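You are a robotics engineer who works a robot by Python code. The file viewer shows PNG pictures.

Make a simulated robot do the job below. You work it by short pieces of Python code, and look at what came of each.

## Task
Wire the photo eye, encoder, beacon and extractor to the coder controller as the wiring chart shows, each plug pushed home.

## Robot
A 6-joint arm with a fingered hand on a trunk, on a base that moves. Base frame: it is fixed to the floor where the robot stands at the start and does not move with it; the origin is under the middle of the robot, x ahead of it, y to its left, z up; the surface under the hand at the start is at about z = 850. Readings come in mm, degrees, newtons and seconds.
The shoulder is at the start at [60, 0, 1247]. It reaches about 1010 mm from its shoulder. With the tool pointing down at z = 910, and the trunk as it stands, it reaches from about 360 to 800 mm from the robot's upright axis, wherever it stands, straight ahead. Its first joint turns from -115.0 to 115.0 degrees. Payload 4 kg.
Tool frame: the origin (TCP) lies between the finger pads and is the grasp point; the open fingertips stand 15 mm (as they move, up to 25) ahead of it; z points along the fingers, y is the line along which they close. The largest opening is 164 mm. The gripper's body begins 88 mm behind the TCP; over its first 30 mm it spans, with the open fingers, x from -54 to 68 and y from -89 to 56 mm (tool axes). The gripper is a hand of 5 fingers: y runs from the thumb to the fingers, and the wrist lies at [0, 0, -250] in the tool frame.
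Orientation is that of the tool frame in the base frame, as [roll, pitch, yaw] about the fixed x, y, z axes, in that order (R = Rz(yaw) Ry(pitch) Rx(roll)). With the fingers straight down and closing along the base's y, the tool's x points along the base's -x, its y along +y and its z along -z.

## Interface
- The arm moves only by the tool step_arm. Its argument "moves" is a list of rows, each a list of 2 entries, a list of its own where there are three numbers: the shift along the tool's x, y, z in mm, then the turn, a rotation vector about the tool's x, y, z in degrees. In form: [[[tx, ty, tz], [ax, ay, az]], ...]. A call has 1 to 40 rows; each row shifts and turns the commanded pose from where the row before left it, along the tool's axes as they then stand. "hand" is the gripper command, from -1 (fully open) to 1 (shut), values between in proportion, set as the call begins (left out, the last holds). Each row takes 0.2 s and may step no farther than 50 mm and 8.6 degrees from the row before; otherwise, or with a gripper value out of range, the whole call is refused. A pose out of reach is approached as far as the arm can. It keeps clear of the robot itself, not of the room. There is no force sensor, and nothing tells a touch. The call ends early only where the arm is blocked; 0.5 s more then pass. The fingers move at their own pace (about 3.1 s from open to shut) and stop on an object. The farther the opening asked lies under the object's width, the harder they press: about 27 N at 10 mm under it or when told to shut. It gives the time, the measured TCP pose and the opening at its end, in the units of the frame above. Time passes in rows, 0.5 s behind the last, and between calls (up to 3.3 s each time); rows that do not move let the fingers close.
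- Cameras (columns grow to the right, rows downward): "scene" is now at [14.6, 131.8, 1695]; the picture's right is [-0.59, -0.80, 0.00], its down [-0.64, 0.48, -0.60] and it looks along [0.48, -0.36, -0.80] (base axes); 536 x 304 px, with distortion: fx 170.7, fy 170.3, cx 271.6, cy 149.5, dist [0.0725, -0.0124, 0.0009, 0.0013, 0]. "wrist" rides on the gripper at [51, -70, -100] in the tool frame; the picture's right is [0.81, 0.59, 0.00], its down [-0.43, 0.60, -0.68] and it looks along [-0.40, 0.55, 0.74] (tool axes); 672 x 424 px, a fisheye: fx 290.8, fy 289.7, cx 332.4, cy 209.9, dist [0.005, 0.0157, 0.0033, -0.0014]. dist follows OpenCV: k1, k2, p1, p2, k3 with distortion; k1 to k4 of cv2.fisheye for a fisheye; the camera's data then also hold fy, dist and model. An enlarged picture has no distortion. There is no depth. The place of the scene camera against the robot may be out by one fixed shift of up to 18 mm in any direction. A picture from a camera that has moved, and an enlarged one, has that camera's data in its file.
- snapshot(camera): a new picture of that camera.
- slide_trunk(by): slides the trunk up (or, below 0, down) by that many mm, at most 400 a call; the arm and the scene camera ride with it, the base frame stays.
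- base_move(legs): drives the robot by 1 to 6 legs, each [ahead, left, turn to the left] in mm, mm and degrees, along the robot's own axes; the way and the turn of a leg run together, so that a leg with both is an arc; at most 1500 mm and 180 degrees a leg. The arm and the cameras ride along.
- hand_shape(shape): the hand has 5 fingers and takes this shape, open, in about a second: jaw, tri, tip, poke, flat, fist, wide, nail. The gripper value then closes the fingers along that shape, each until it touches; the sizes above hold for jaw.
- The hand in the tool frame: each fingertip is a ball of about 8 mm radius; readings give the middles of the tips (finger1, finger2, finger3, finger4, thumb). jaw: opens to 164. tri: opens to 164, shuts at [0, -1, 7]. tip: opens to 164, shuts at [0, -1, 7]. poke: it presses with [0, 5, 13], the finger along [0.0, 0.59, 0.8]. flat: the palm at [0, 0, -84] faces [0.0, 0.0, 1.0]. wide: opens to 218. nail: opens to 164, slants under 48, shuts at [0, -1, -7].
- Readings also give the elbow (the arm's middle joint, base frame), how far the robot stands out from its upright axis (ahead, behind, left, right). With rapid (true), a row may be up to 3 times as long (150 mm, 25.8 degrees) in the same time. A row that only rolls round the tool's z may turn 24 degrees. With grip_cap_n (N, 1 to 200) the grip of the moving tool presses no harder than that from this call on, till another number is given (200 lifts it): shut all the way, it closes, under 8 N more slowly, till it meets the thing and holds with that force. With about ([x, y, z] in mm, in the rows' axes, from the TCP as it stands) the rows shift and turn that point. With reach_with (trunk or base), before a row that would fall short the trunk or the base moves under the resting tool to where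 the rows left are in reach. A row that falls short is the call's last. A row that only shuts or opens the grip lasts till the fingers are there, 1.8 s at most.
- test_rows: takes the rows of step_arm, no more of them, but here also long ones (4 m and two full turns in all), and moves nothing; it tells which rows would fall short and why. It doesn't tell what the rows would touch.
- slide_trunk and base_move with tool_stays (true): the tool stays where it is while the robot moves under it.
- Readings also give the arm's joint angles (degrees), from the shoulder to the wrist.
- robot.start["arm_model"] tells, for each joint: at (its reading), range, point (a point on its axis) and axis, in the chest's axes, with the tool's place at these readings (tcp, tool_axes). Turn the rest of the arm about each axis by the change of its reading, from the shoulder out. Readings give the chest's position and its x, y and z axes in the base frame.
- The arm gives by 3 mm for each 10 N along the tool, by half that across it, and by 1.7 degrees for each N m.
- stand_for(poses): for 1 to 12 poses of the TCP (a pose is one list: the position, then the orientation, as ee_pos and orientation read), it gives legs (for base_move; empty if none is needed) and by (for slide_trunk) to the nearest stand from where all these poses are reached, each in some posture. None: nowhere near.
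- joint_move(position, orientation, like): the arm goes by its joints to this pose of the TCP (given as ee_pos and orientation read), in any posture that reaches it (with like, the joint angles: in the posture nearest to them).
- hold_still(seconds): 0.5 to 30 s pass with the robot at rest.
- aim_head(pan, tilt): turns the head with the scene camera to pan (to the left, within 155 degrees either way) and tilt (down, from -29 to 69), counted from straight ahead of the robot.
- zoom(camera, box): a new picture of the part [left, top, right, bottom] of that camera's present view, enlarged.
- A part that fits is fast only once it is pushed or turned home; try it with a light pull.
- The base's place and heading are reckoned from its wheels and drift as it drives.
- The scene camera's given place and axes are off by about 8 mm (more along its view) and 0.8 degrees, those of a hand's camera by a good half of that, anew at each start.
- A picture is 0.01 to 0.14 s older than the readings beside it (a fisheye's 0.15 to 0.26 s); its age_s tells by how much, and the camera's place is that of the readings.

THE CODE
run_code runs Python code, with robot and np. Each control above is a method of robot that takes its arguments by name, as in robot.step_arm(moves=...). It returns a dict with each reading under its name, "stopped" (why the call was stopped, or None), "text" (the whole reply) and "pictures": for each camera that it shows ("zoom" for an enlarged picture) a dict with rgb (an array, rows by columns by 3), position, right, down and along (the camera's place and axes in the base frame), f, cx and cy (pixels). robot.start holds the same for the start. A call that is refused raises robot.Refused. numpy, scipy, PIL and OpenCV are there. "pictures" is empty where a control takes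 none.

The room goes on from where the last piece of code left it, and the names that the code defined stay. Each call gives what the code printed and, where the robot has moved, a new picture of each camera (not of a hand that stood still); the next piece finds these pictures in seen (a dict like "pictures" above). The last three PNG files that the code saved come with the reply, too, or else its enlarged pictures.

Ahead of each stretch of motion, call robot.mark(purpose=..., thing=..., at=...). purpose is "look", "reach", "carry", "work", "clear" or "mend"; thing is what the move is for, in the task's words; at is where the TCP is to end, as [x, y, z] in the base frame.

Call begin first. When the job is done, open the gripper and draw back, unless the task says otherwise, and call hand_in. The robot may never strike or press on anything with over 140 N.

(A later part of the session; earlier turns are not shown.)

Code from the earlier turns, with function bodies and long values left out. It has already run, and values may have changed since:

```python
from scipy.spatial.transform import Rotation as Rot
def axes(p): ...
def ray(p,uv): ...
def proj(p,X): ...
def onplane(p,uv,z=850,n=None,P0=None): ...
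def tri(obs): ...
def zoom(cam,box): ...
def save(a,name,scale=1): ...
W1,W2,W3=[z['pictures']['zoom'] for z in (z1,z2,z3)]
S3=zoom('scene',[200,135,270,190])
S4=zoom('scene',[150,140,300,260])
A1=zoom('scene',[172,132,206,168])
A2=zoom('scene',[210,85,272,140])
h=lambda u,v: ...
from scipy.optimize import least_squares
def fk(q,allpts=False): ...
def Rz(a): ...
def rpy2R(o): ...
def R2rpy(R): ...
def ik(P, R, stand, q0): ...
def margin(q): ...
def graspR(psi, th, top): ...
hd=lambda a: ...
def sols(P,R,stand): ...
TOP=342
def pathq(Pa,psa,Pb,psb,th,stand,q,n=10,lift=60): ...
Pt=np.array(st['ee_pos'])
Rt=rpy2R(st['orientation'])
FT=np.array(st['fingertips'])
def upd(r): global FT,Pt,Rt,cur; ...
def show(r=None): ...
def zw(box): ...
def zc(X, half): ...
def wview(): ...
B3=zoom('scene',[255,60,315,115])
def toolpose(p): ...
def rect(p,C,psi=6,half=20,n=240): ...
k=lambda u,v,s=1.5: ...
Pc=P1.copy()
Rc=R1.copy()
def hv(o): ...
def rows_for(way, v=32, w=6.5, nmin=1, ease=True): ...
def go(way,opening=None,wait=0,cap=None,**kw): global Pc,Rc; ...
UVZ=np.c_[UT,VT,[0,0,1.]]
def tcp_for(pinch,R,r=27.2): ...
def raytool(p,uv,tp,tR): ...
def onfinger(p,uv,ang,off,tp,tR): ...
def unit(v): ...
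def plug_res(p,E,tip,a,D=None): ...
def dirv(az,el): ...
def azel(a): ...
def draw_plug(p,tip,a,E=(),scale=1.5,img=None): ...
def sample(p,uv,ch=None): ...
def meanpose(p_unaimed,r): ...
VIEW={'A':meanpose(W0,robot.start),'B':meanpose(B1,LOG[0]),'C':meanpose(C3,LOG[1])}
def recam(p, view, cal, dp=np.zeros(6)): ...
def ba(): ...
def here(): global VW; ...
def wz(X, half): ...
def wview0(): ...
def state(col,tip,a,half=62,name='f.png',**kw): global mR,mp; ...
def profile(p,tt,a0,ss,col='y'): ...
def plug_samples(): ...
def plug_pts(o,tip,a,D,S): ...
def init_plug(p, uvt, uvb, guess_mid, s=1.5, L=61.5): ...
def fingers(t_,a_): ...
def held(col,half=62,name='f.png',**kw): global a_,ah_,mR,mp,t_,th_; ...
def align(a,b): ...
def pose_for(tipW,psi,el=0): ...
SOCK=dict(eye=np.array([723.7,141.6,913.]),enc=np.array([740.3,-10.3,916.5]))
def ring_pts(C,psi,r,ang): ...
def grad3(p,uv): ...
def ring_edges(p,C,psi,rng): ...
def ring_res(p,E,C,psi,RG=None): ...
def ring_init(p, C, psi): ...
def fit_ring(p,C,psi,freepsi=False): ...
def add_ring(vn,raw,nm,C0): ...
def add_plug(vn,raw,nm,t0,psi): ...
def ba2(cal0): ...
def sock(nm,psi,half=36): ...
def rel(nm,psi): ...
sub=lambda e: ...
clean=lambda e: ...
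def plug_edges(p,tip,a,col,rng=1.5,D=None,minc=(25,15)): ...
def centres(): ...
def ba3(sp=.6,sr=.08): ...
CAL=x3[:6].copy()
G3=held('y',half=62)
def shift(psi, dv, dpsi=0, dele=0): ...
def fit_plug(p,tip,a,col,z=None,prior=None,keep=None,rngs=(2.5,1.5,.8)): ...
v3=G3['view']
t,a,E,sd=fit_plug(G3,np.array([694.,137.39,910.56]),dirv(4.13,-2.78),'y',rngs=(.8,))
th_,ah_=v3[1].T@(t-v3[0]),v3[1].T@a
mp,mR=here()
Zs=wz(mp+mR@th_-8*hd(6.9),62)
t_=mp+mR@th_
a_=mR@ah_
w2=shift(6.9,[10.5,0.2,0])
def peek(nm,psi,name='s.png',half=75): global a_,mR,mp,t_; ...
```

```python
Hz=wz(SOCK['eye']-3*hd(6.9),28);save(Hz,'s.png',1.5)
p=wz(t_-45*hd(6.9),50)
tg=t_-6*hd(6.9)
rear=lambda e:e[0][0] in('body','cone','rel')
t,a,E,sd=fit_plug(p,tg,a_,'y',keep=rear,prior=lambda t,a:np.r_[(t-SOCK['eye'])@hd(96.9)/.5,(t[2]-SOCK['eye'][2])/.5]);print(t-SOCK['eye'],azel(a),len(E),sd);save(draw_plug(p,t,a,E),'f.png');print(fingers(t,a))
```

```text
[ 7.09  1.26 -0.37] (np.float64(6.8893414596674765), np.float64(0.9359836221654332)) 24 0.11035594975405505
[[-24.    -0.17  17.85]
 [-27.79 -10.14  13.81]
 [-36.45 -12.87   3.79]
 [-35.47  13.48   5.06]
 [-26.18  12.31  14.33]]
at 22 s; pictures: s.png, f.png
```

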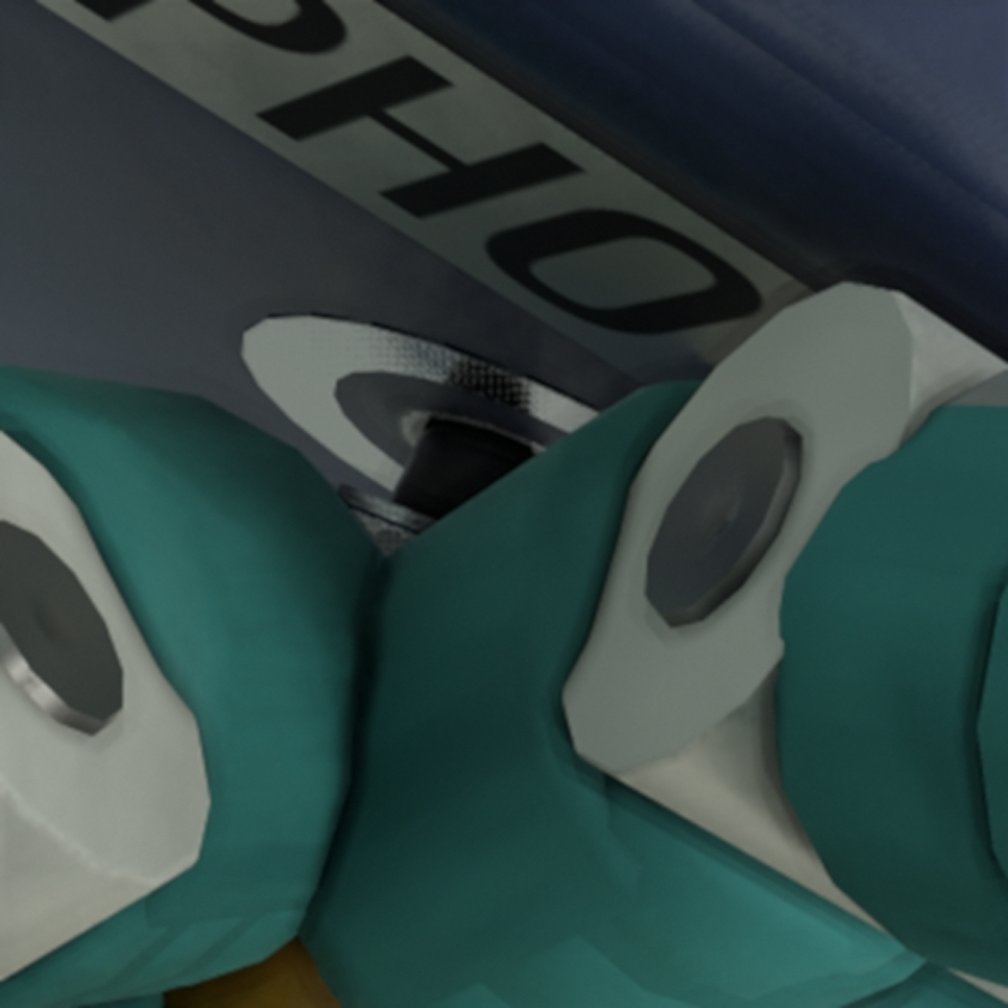

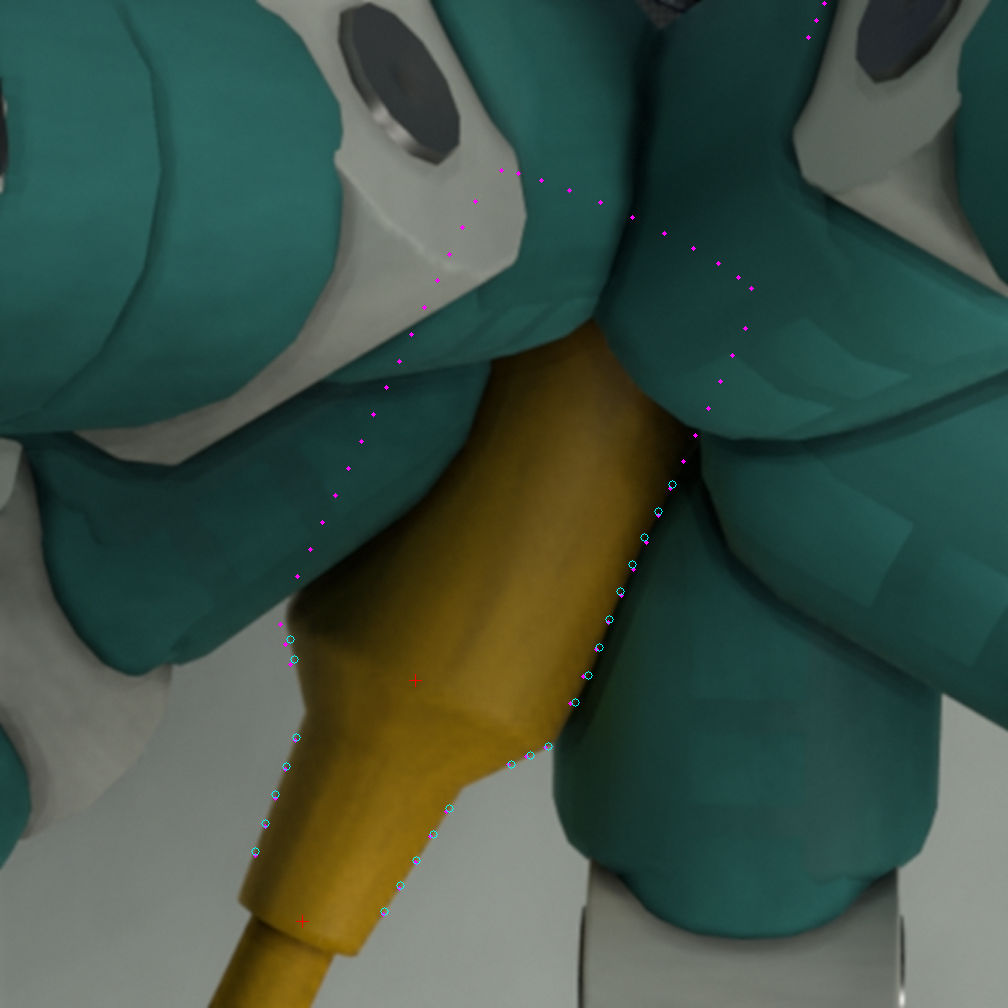

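```python
def turn_about(pt_tool,psi,dele,dv=(0,0,0),base=None):
    P,R=base or (Pc,Rc);B=np.c_[hd(psi),hd(psi+90),[0,0,1]]
    R2=Rot.from_rotvec(-np.radians(dele)*hd(psi+90)).as_matrix()@R
    return P+R@pt_tool+B@np.array(dv,float)-R2@pt_tool,R2
pin=(FT[2]+FT[3])/2
way=[turn_about(pin,6.9,a,(-1.5*a/14,0,0)) for a in (4.7,9.3,14)]
print(ik(*way[-1],(1.4,1.2,cur['chest position'][2],0),cur['joint angles']))
robot.mark(purpose='work',thing='push yellow plug home in photo eye',at=way[-1][0].tolist())
r=go(way,opening=0,w=3,wait=1)
def seat(nm,psi,col,depth,name='f.png',half=70):
    # plug in its socket: fit from the rear edges, the nose held on the socket's axis
    global mp,mR,t_,a_
    mp,mR=here();C=SOCK[nm];p=wz(C-22*hd(psi),half)
    t_,a_,E,sd=fit_plug(p,C+depth*hd(psi),hd(psi),col,keep=lambda e:e[0][0] in('body','cone','rel'),prior=lambda t,a:np.r_[(t-C)@hd(psi+90)/.7,(t[2]-C[2])/.7,a[2]*40])
    print(len(E),round(sd,2),end=' ');e=rel(nm,psi);print(FT@UVZ,'\n',fingers(t_,a_));save(draw_plug(p,t_,a_,E),name);return p,e
H2,e=seat('eye',6.9,'y',7.5)
```

```text
(array([-14.64,  50.11,   0.  , 113.38,  10.61, -40.67, 104.65]), np.float64(3.063810769399165e-13))
rows 8 t 23.6 err [-3.77 -1.49 -3.03] [-0.27  0.78 -0.37] open 30.2 q [-14.7, 49.7, 0.0, 113.9, 10.9, -40.1, 104.5]
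25 0.08 tip - socket (along,left,up) [ 6.28 -1.02 -0.06] axis [-2.49  0.19]
[[  6.2    0.02  -3.2 ]
 [  2.29   9.47  -1.1 ]
 [ -8.73  11.67   1.6 ]
 [ -7.66 -13.95   1.8 ]
 [  3.19  -9.48  -0.6 ]] 
 [[-31.68  -0.29  18.1 ]
 [-31.86  -9.75  13.68]
 [-35.73 -12.06   3.04]
 [-35.69  13.57   3.82]
 [-31.48   9.21  14.15]]
at 24 s; pictures: scene, wrist, f.png
```

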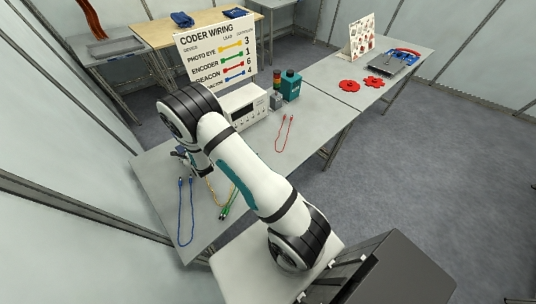

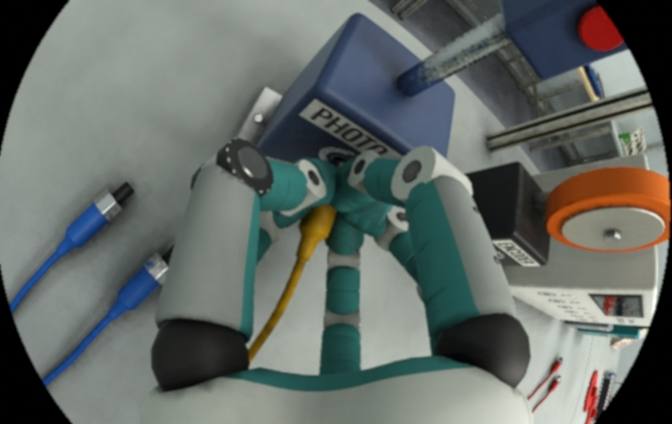

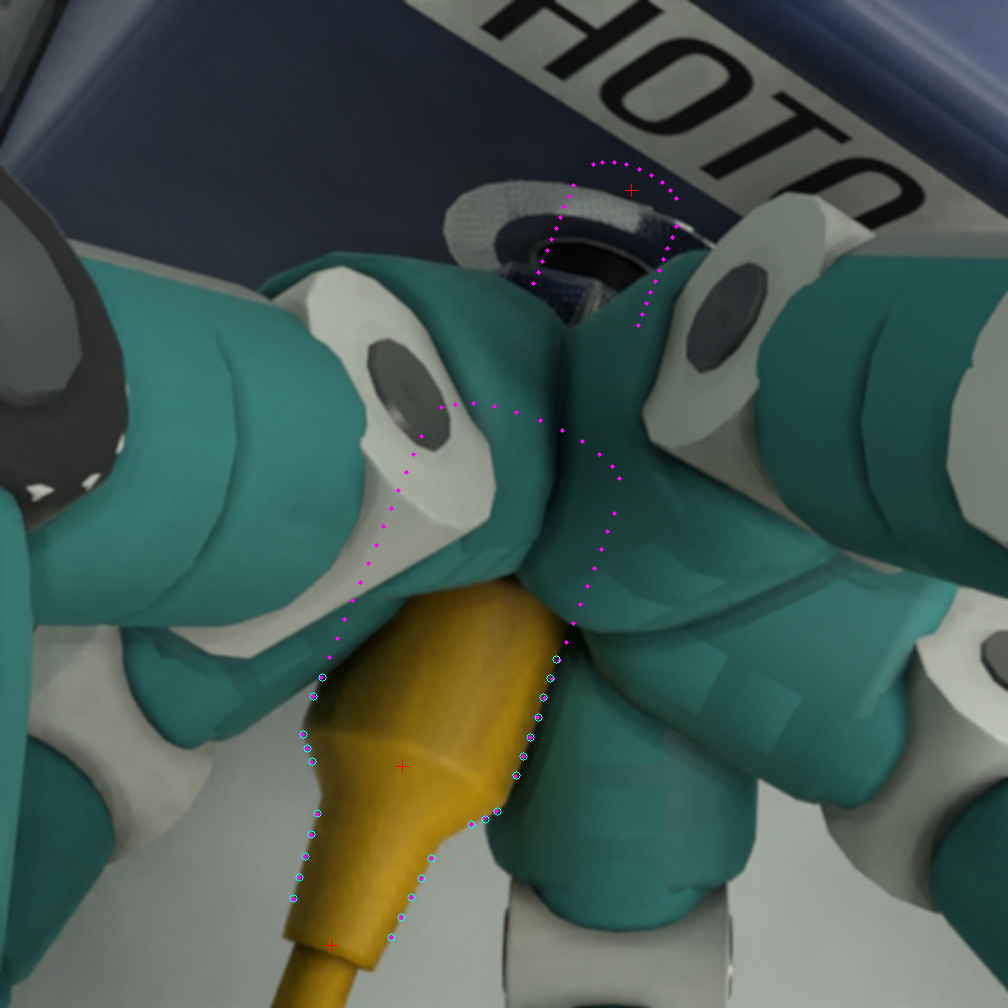

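```python
w2=turn_about(pin,6.9,0,(8,0.7,1.0))
robot.mark(purpose='work',thing='push yellow plug home in photo eye',at=w2[0].tolist())
r=go([w2],v=3,wait=1)
H3,e=seat('eye',6.9,'y',11)
```

```text
rows 6 t 24.9 err [-6.23 -1.84 -4.73] [-0.21  1.08 -0.15] open 30.2 q [-14.6, 49.9, 0.0, 112.9, 11.0, -39.0, 104.3]
26 0.08 tip - socket (along,left,up) [11.18 -0.38 -0.21] axis [-1.85 -0.08]
[[  6.2    0.02  -3.2 ]
 [  2.29   9.47  -1.1 ]
 [ -8.9   11.2    1.7 ]
 [ -7.66 -13.95   1.8 ]
 [  3.19  -9.48  -0.6 ]] 
 [[-31.09  -0.58  17.88]
 [-31.36 -10.03  13.45]
 [-35.26 -11.83   2.62]
 [-34.98  13.33   3.61]
 [-30.81   8.93  13.93]]
at 25 s; pictures: scene, wrist, f.png
```

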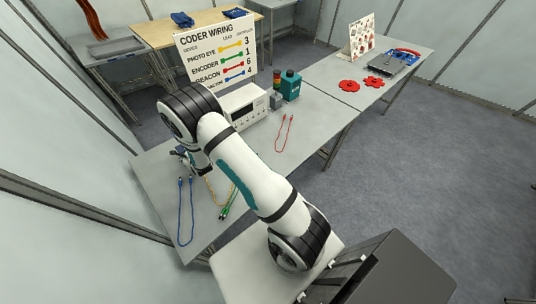

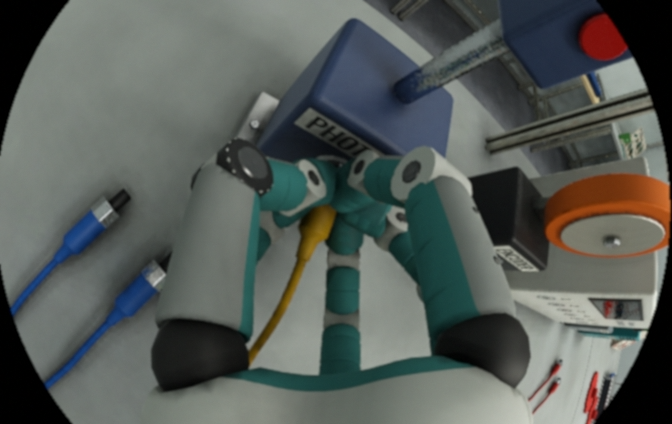

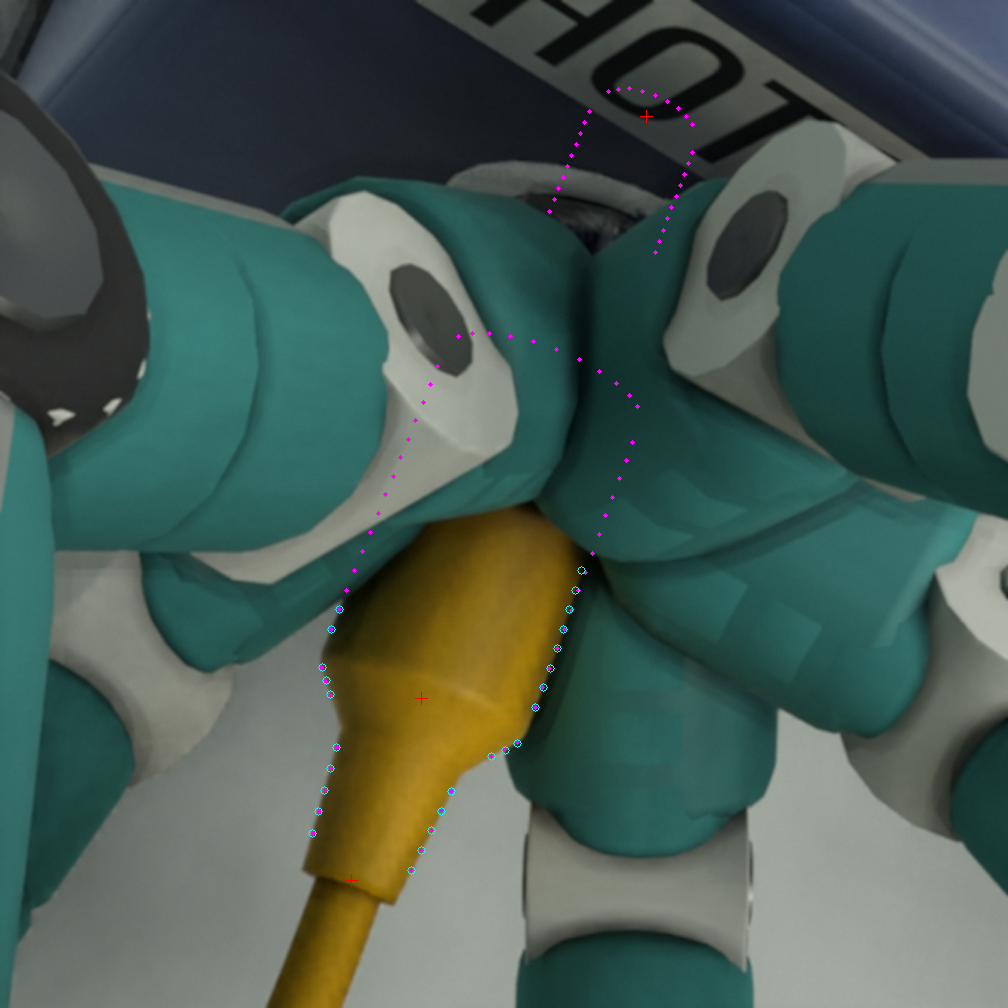

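```python
Ha=wz(SOCK['eye']-3*hd(6.9),28)
w2=turn_about(pin,6.9,0,(-8.5,-0.5,-3.5))
robot.mark(purpose='work',thing='light pull on yellow plug in photo eye',at=w2[0].tolist())
r=go([w2],v=3)
H4,e=seat('eye',6.9,'y',11)
Hb=wz(SOCK['eye']-3*hd(6.9),28);save(np.hstack([Ha['rgb'],Hb['rgb']]),'s.png')
```

```text
rows 6 t 26.6 err [ 0.25 -0.32 -1.03] [-0.09  0.15 -0.11] open 30.1 q [-14.6, 50.0, 0.0, 113.6, 10.6, -40.7, 104.8]
25 0.08 tip - socket (along,left,up) [10.81 -0.5  -0.2 ] axis [-1.51  0.32]
[[  6.51  -0.3   -1.7 ]
 [  2.29   9.47  -1.1 ]
 [ -8.57  12.46   1.5 ]
 [ -7.29 -14.46   1.9 ]
 [  3.65 -11.22   0.  ]] 
 [[-30.98  -0.11  17.45]
 [-32.68  -9.9   13.58]
 [-36.47 -12.93   3.08]
 [-35.79  14.     3.98]
 [-31.29  10.81  14.14]]
at 27 s; pictures: scene, wrist, f.png, s.png
```

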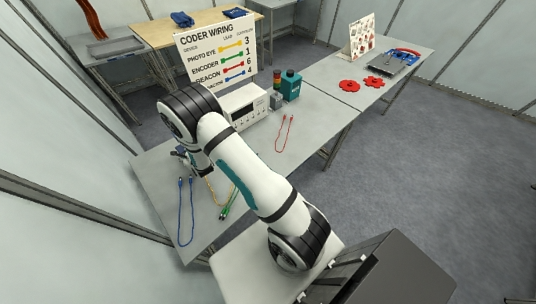

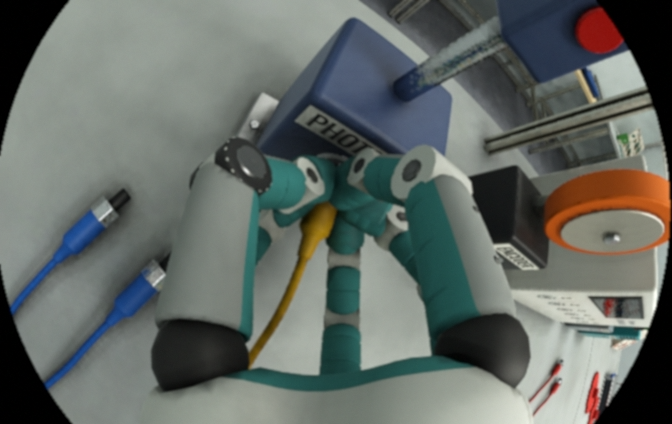

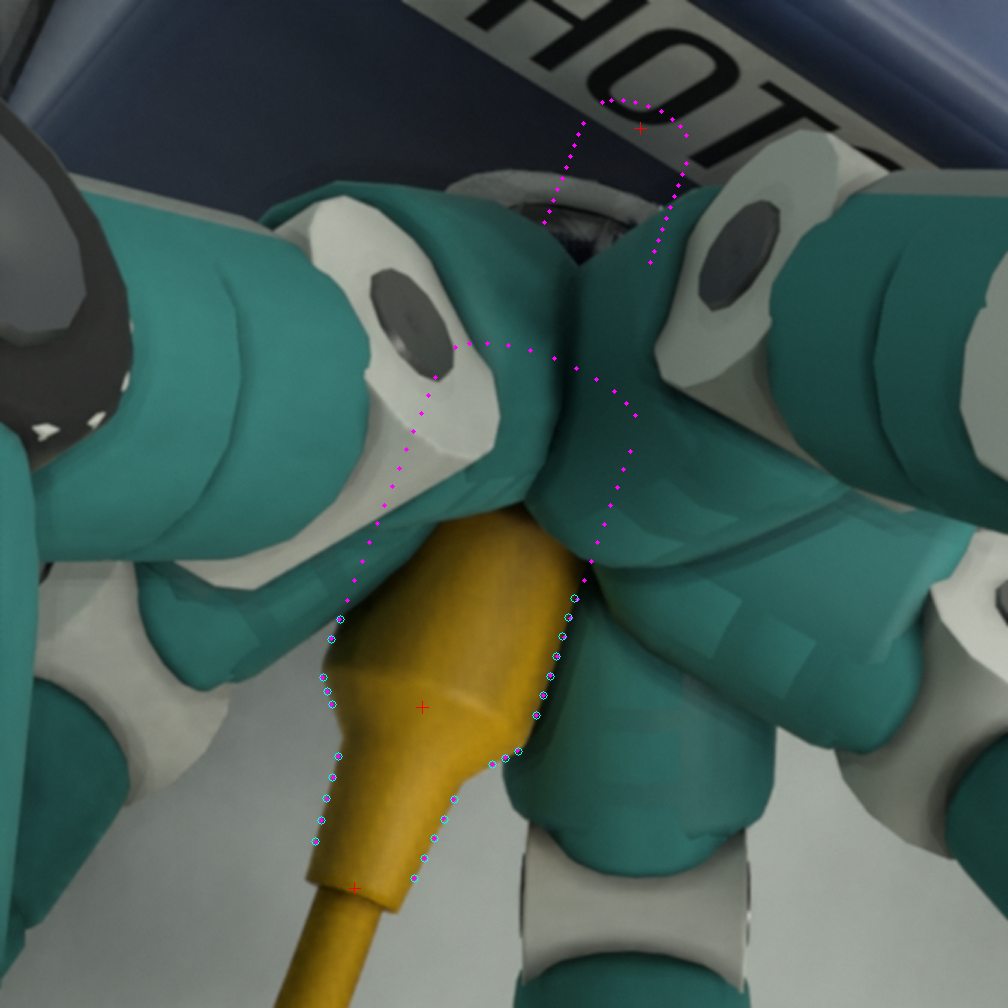

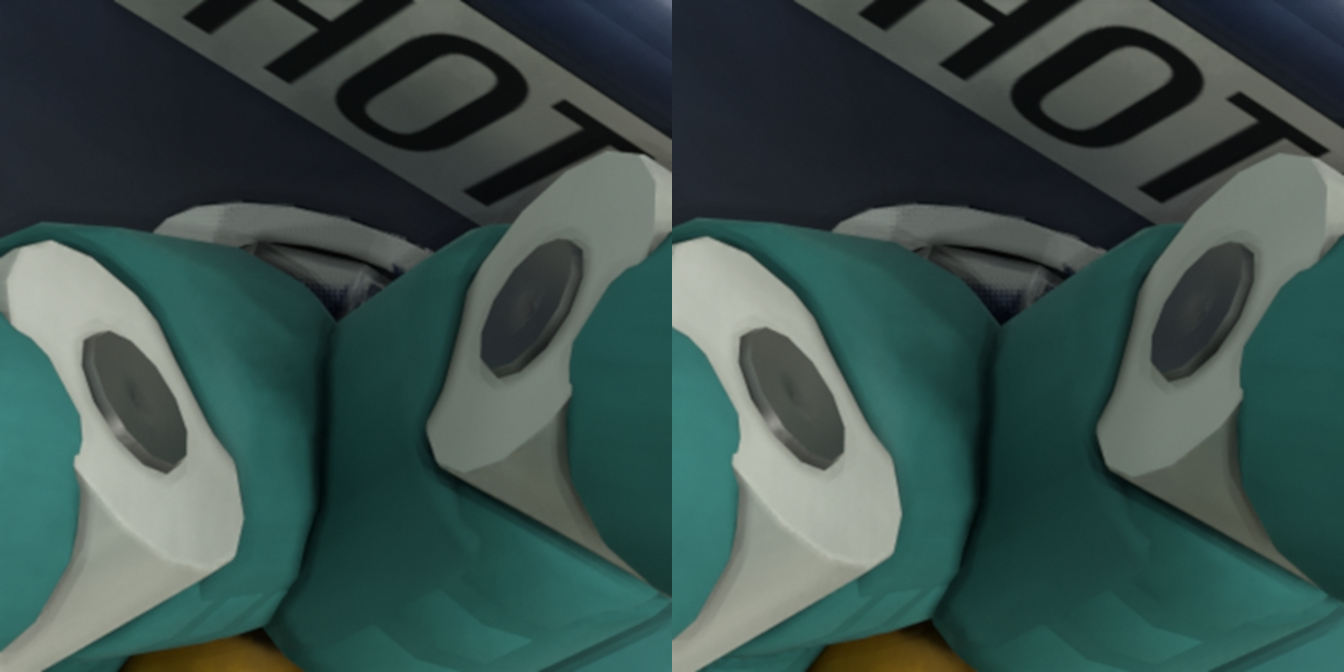

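```python
w2=turn_about(pin,6.9,0,(-2.5,0,-0.5))
robot.mark(purpose='work',thing='light pull on yellow plug in photo eye',at=w2[0].tolist())
r=go([w2],v=3)
H5,e=seat('eye',6.9,'y',11)
Hc=wz(SOCK['eye']-3*hd(6.9),28);save(np.hstack([Hb['rgb'],Hc['rgb']]),'s.png')
Sx=zoom('scene',[165,125,265,230]);save(Sx,'s2.png',2)
```

```text
rows 1 t 27.3 err [ 2.33 -0.12 -0.63] [-0.01 -0.11 -0.07] open 30.0 q [-14.6, 50.0, 0.0, 113.8, 10.6, -41.2, 104.8]
25 0.09 tip - socket (along,left,up) [10.68  0.12 -0.27] axis [-1.66 -0.18]
[[  6.51  -0.3   -1.7 ]
 [  2.29   9.47  -1.1 ]
 [ -8.57  12.46   1.5 ]
 [ -7.29 -14.46   1.9 ]
 [  4.47 -10.53  -0.6 ]] 
 [[-31.46  -0.26  17.21]
 [-33.09 -10.04  13.3 ]
 [-36.74 -13.06   2.75]
 [-36.14  13.87   3.7 ]
 [-31.8    9.98  14.93]]
at 27 s; pictures: scene, wrist, f.png, s.png, s2.png
```

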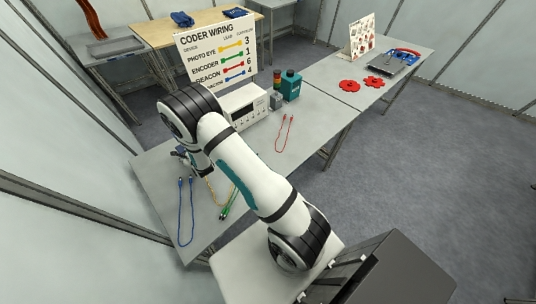

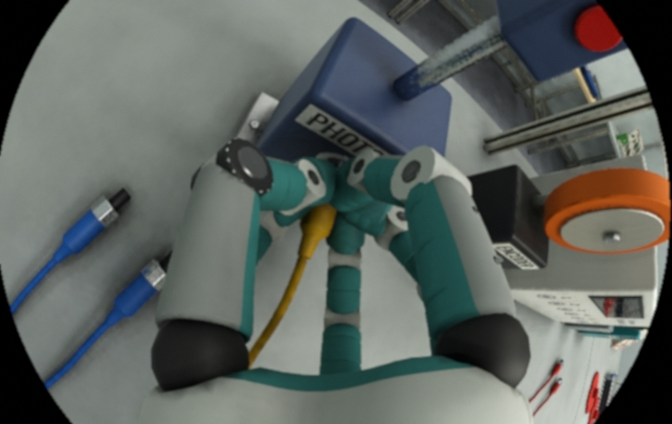

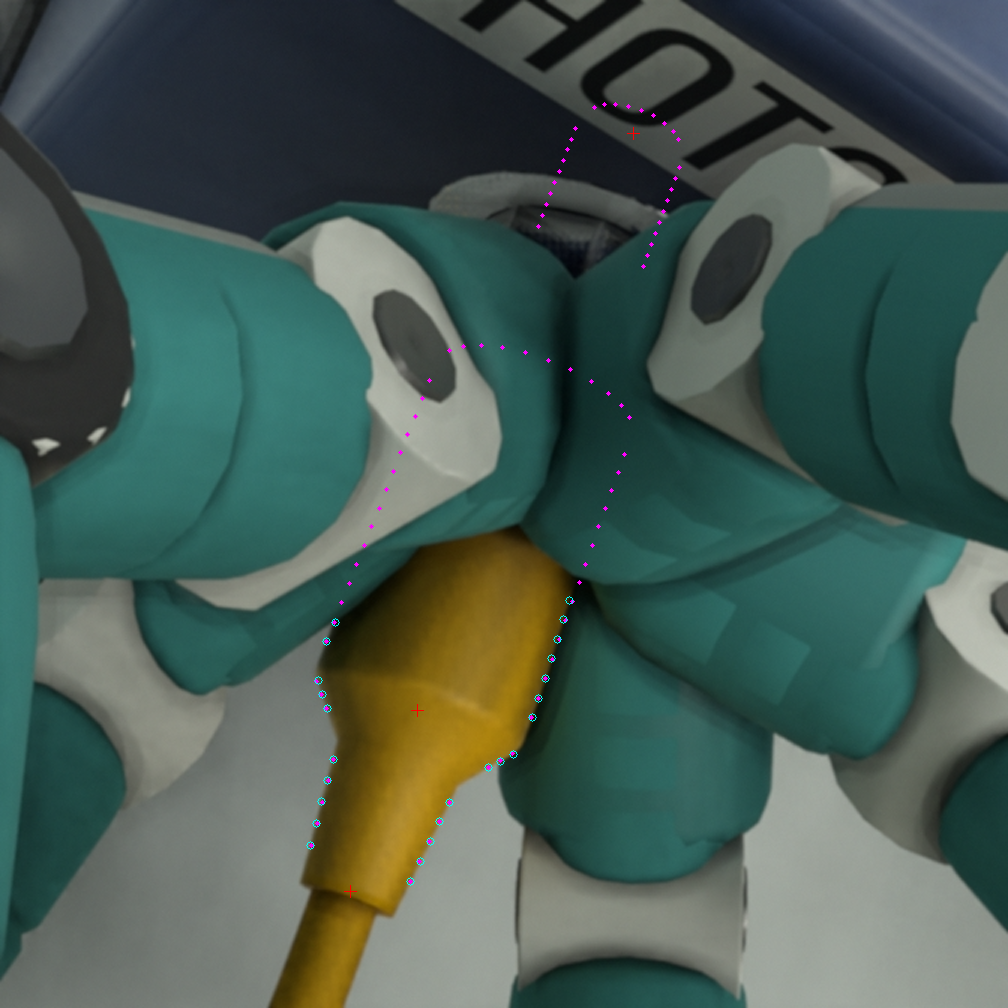

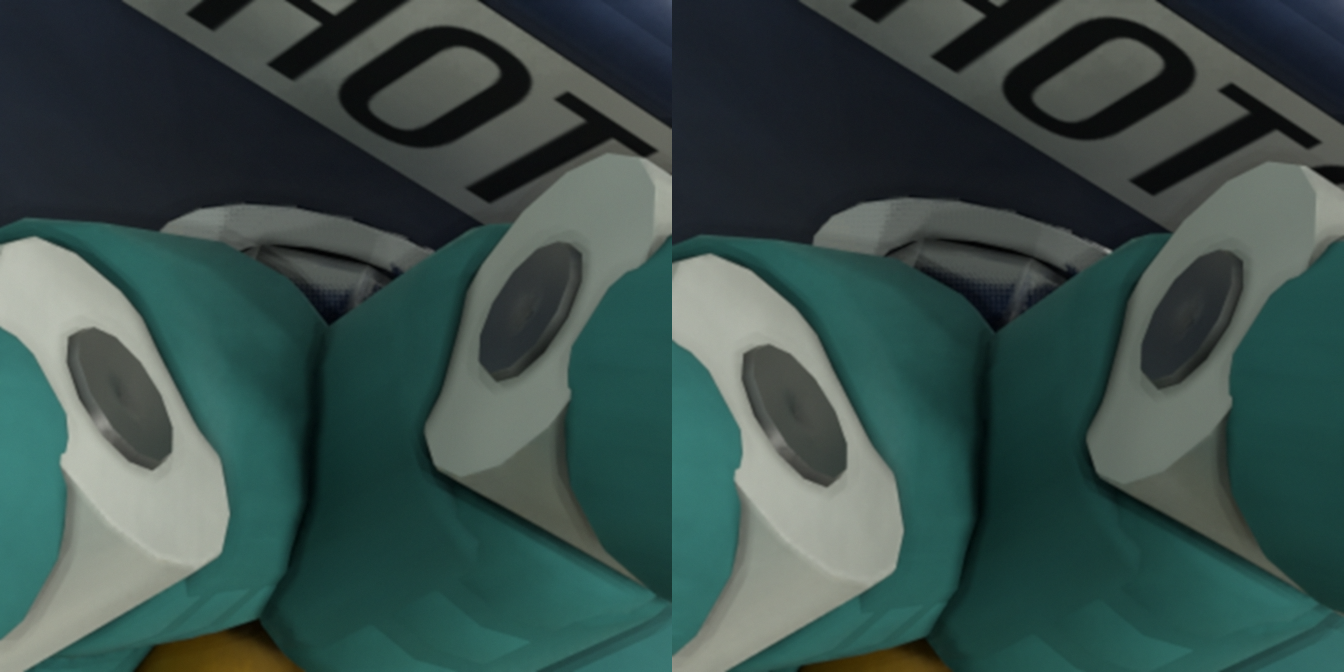

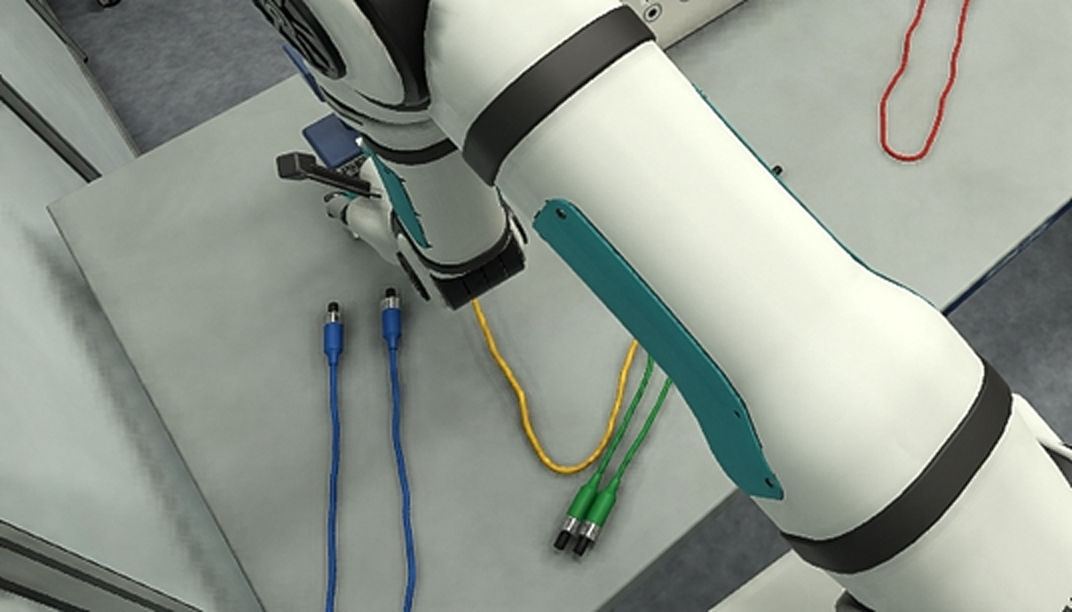

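```python
X3={'c1':[757.3,-162.66,918.83],'c2':[762.55,-208.25,918.97],'enc':[739.55,-9.03,918.08],'eye':[722.5,139.7,917.9]}
SO=[(A2,h(474,468),X3['c1']),(A2,h(540,428),X3['c2']),(A1,h(536,377),X3['eye']),(A1,h(945,136),X3['enc']),
    (S3,(382,58),[608.3,-209.4,857.2]),(S3,(403,92),[555.3,-200.8,857.2]),(S4,(150,96),[660.3,233,857.2]),(S4,(176,90),[643.8,186,857.2]),
    (A2,h(785,284),np.array(X3['c1'])+230*hd(-83.1)),(S4,(217,175),onplane(recam(W2,VIEW['A'],CAL),(533,503),857.2)),(S4,(236,190),onplane(recam(W2,VIEW['A'],CAL),(571,469),857.2))]
def rescene(p,c):
    q=dict(p);A=axes(p)@Rot.from_rotvec(np.radians(c[3:])).as_matrix()
    q.update(position=p['position']+c[:3],right=A[:,0],down=A[:,1],along=A[:,2]);return q
def fs(c): return np.concatenate([(proj(rescene(p,c),X)[0]-uv)/p['f']*1100 for p,uv,X in SO]+[c[:3]/20,c[3:]/1.])
s=least_squares(fs,np.zeros(6));SC=s.x;print(SC,s.fun)
def zs(box): return rescene(zoom('scene',box),SC)
q=rescene(Sx,SC)
print('y2 tip',onplane(q,h(779,169),857),'g',onplane(q,h(560,546),857),onplane(q,h(579,554),857))
q=rescene(B3,SC);nrm=hd(6.9)
for nm,uv,bl,br in [('bea',(467,460),(423,560),(500,517)),('ext',(650,353),(587,462),(697,395))]:
    a,b=onplane(q,h(*bl),853),onplane(q,h(*br),853);print(nm,a,b,onplane(q,h(*uv),918),onplane(q,h(*uv),n=nrm,P0=(a+b)/2))
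```

```text
[ 12.76 -15.93  -8.55   0.32   0.77  -0.45] [ 0.51  0.51  0.74  0.87  0.61  0.52  0.54  0.33 -0.23 -1.85 -0.99 -1.04  0.54 -0.68 -1.25 -1.04 -0.5   0.31 -0.07  1.57  0.07  0.2   0.64 -0.8  -0.43  0.32
  0.77 -0.45]
y2 tip [ 549.93 -180.59  857.  ] g [345.68 162.96 857.  ] [331.37 153.69 857.  ]
bea [ 803.57 -504.95  853.  ] [ 808.47 -572.99  853.  ] [ 803.19 -536.84  918.  ] [ 806.06 -539.26  915.16]
ext [ 819.6  -658.02  853.  ] [ 832.4  -770.72  853.  ] [ 822.28 -706.76  918.  ] [ 825.48 -710.09  914.9 ]
at 27 s; pictures: none, as the robot has not moved
```

```python
def steps(way,opening=None,cap=None,more=None,**kw):
    # one row to each pose of way, then a smooth path through more
    global Pc,Rc
    p,r_=Pc,Rc;rows=[]
    for a,b in way:
        rows.append([(r_.T@(a-p)).tolist(),np.degrees(Rot.from_matrix(r_.T@b).as_rotvec()).tolist()]);p,r_=a,b
    sv=(Pc,Rc);Pc,Rc=p,r_
    if more:
        rw,PP,RR=rows_for(more,**kw);rows+=rw;Pc,Rc=np.array(PP[-1]),RR[-1]
    a={}
    if opening is not None: a['hand']=hv(opening)
    if cap is not None: a['grip_cap_n']=cap
    try: r=upd(robot.step_arm(moves=rows,**a))
    except robot.Refused: Pc,Rc=sv;raise
    if r['stopped']: print('STOPPED',r['stopped']);Pc,Rc=Pt.copy(),Rt.copy()
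    print('rows',len(rows),'t',r['t'],'err',Pt-Pc,np.degrees(Rot.from_matrix(Rt@Rc.T).as_rotvec()),'open',r['opening'],'q',r['joint angles'])
    return r
pin=(FT[2]+FT[3])/2
way=[turn_about(pin,6.9,a,dv) for a,dv in [(3,(1,0,5)),(6,(-1,0,10)),(8,(-6,0,14)),(8,(-16,0,20)),(6,(-32,0,34)),(3,(-50,0,52))]]
robot.mark(purpose='clear',thing='yellow plug in photo eye',at=way[-1][0].tolist())
r=steps(way,opening=52)
mp,mR=here();p=wz(SOCK['eye']-20*hd(6.9),45);save(p,'s.png',1.5);print(FT@UVZ)
```

```text
rows 6 t 29.0 err [1.36 1.43 0.33] [ 0.04  0.34 -0.25] open 51.9 q [-16.1, 40.2, 0.0, 126.4, 11.6, -46.6, 105.3]
[[ 33.12   0.98   5.8 ]
 [ 10.52  31.7    6.5 ]
 [-27.05  19.5    6.  ]
 [-26.93 -19.05   6.9 ]
 [  9.95 -30.94   5.3 ]]
at 29 s; pictures: scene, wrist, s.png
```

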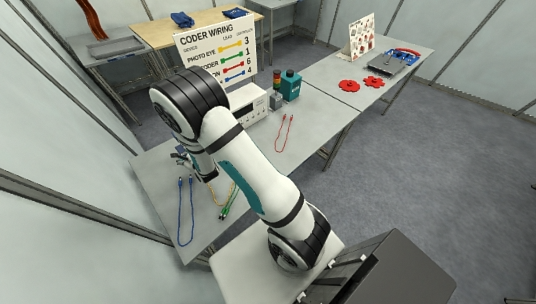

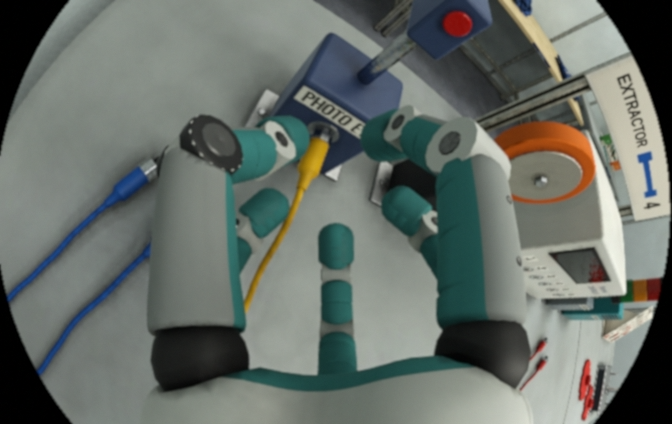

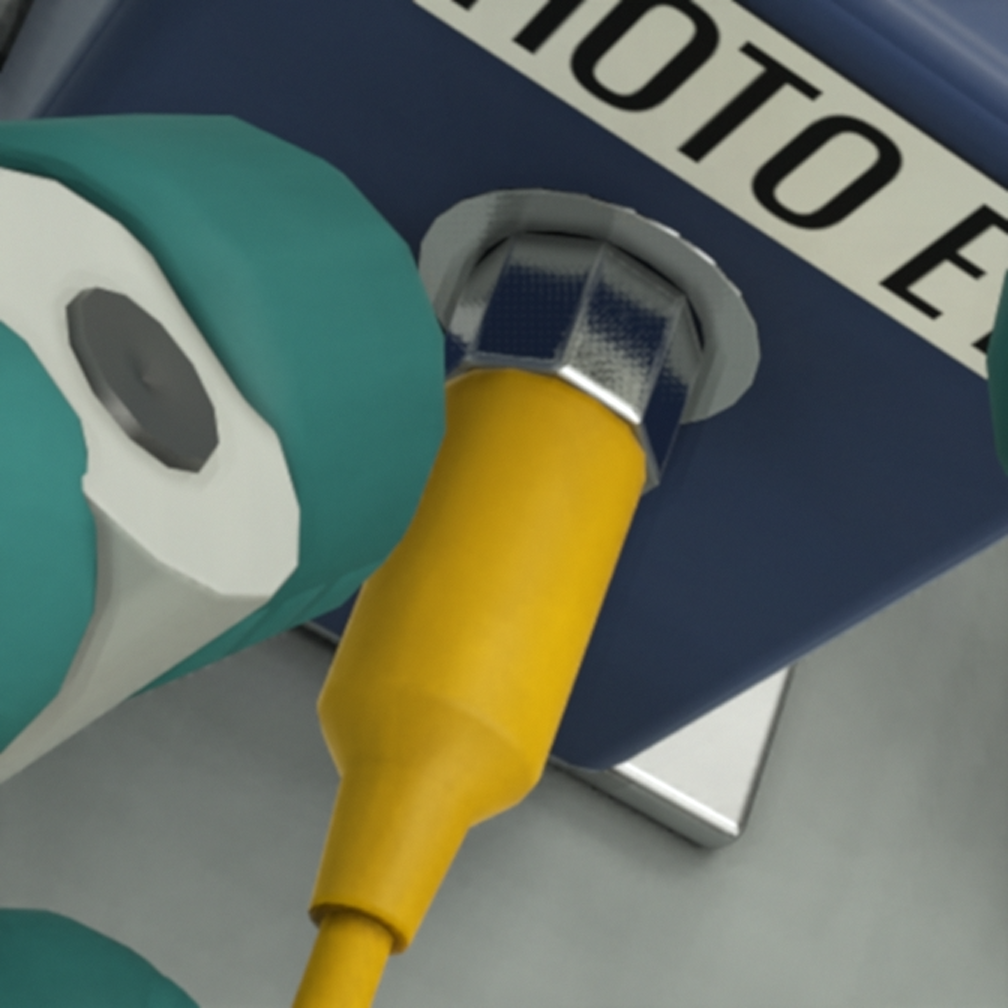

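```python
HOME={'eye':p}
def pregrasp(tip,psi,back=70,up=20,s=44,th=50):
    R=graspR(psi,th,TOP);P=tcp_for(np.array([tip[0],tip[1],861.])-s*hd(psi),R,r=34);return P-back*R[:,2]+[0,0,up],R
Pa,Ra=pregrasp([550,-181],-62)
robot.mark(purpose='reach',thing='second yellow lead plug',at=Pa.tolist())
r=go([(np.array([575,20,985]),graspR(-28,54,TOP)),(Pa,Ra)],v=36,w=7.5)
mp,mR=here();p=wz(np.array([550,-181,857])-30*hd(-62),70);save(p,'s.png',1.5)
```

```text
rows 12 t 32.0 err [0.65 0.88 0.03] [-0.04  0.15  0.06] open 52.5 q [-10.1, 37.6, 0.0, 131.0, 81.9, -47.4, 93.1]
at 32 s; pictures: scene, wrist, s.png
```

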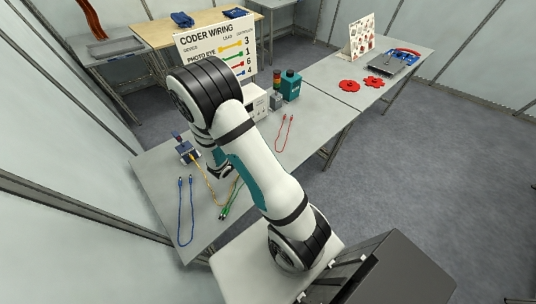

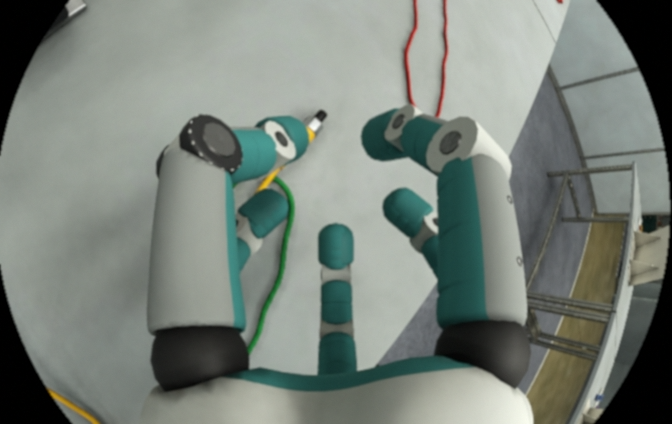

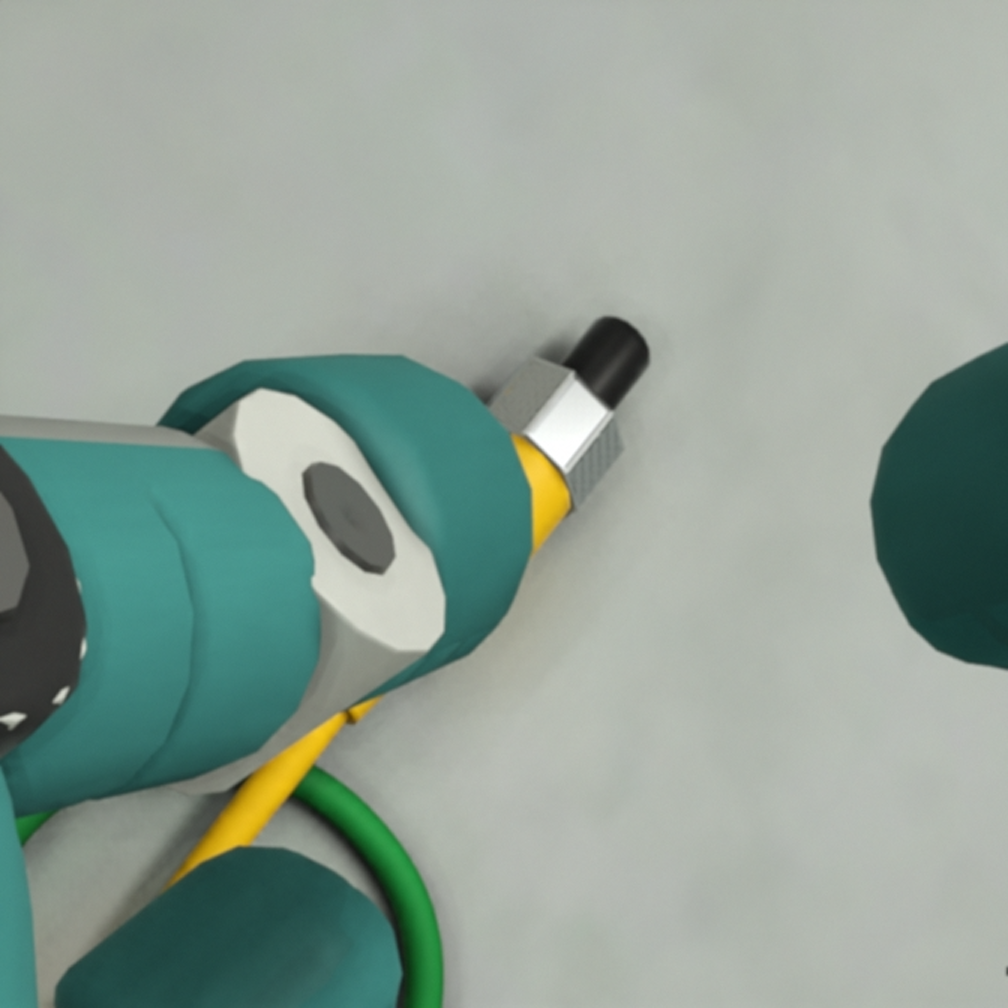

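```python
ZP=857.3
def lying(p,uvt,uvb,col,name='f.png',**kw):
    t0=onplane(p,k(*uvt),ZP);b0=onplane(p,k(*uvb),ZP);a0=unit(t0-b0);print('clicks',t0,azel(a0)[0],np.linalg.norm(t0-b0))
    t,a,E,sd=fit_plug(p,t0,a0,col,prior=lambda t,a:np.r_[(t[2]-ZP)/.7,a[2]*300],**kw);print('fit',t,np.array(azel(a)),len(E),round(sd,3));save(draw_plug(p,t,a,E),name);return t,azel(a)[0]
tip,psi=lying(p,(620,340),(336,702),'y',rngs=(1.2,.8))
```

```text
clicks [ 550.   -181.53  857.3 ] -74.45857619596828 61.22700644719558
fit [ 549.64 -181.96  857.48] [-75.92  -2.27] 35 0.102
at 32 s; pictures: f.png
```

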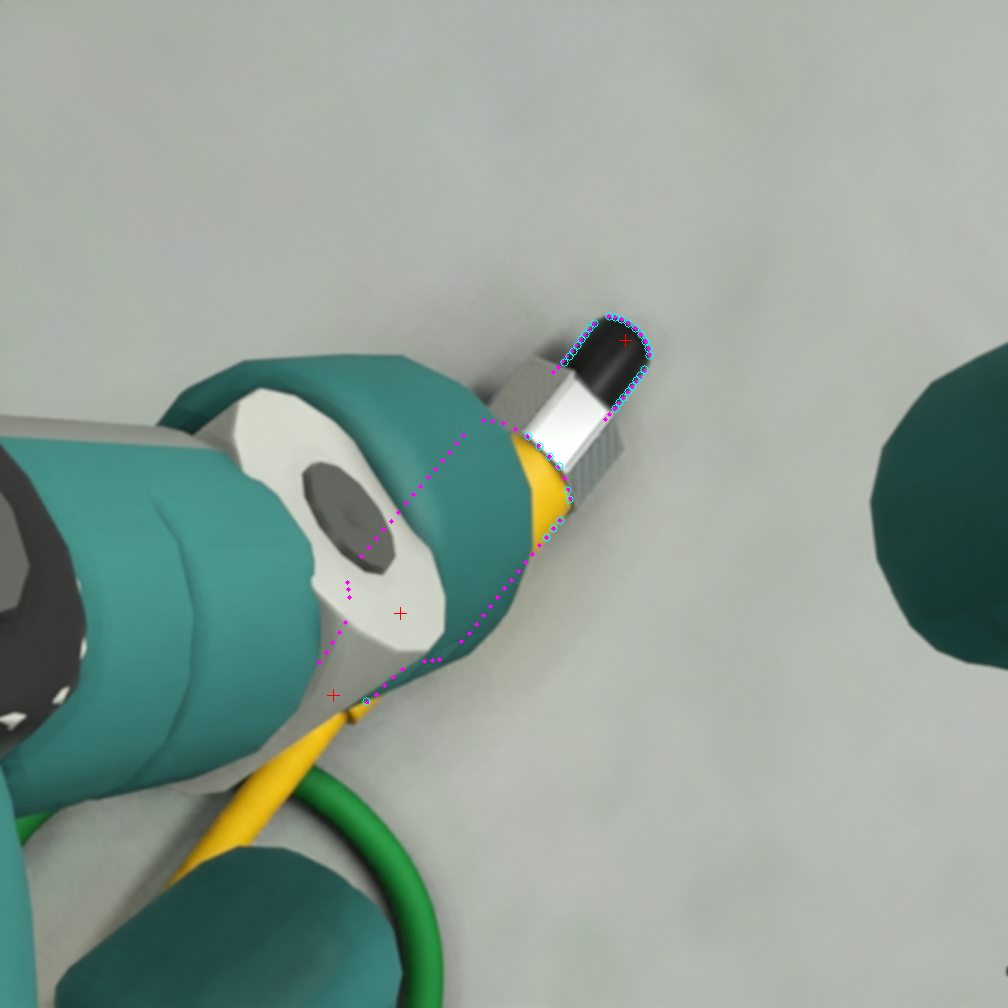

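```python
def straddle(tip,psi,col,thing,s=47.5,th=50,lat=0,r=34,z=860.5):
    global mp,mR
    Rg=graspR(psi,th,TOP);Pg=tcp_for(np.array([tip[0],tip[1],z])-s*hd(psi)+lat*hd(psi+90),Rg,r=r)
    robot.mark(purpose='reach',thing=thing,at=Pg.tolist())
    go([(Pg-14*Rg[:,2]+[0,0,18],Rg),(Pg,Rg)],v=20,w=5)
    return check_straddle(tip,psi,col)
def check_straddle(tip,psi,col):
    global mp,mR,t_,a_
    mp,mR=here();p=wz(np.array(tip)-35*hd(psi),66)
    t_,a_,E,sd=fit_plug(p,np.array(tip),hd(psi),col,prior=lambda t,a:[a[2]*300]);print('fit',t_,np.array(azel(a_)),len(E),round(sd,3))
    save(draw_plug(p,t_,a_,E),'f.png');F=fingers(t_,a_);print(FT@UVZ,'\npair along,left,up',F[2],F[3]);return p,F
tip=np.array([549.8,-181.8,ZP]);psi=-74.7
D2,F=straddle(tip,psi,'y','second yellow lead plug')
```

```text
rows 7 t 33.9 err [-0.02 -0.23  0.93] [-0.26 -0.08 -0.05] open 52.5 q [-4.9, 52.0, 0.0, 115.3, 90.3, -49.1, 91.5]
fit [ 550.01 -182.    856.81] [-75.42  -0.68] 80 0.067
[[ 33.12   0.98   5.8 ]
 [ 10.27  32.78   6.1 ]
 [-28.4   20.42   7.4 ]
 [-26.93 -19.05   6.9 ]
 [  9.95 -30.94   5.3 ]] 
pair along,left,up [-47.7  -21.55   2.21] [-47.65  17.94   3.64]
at 34 s; pictures: scene, wrist, f.png
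```

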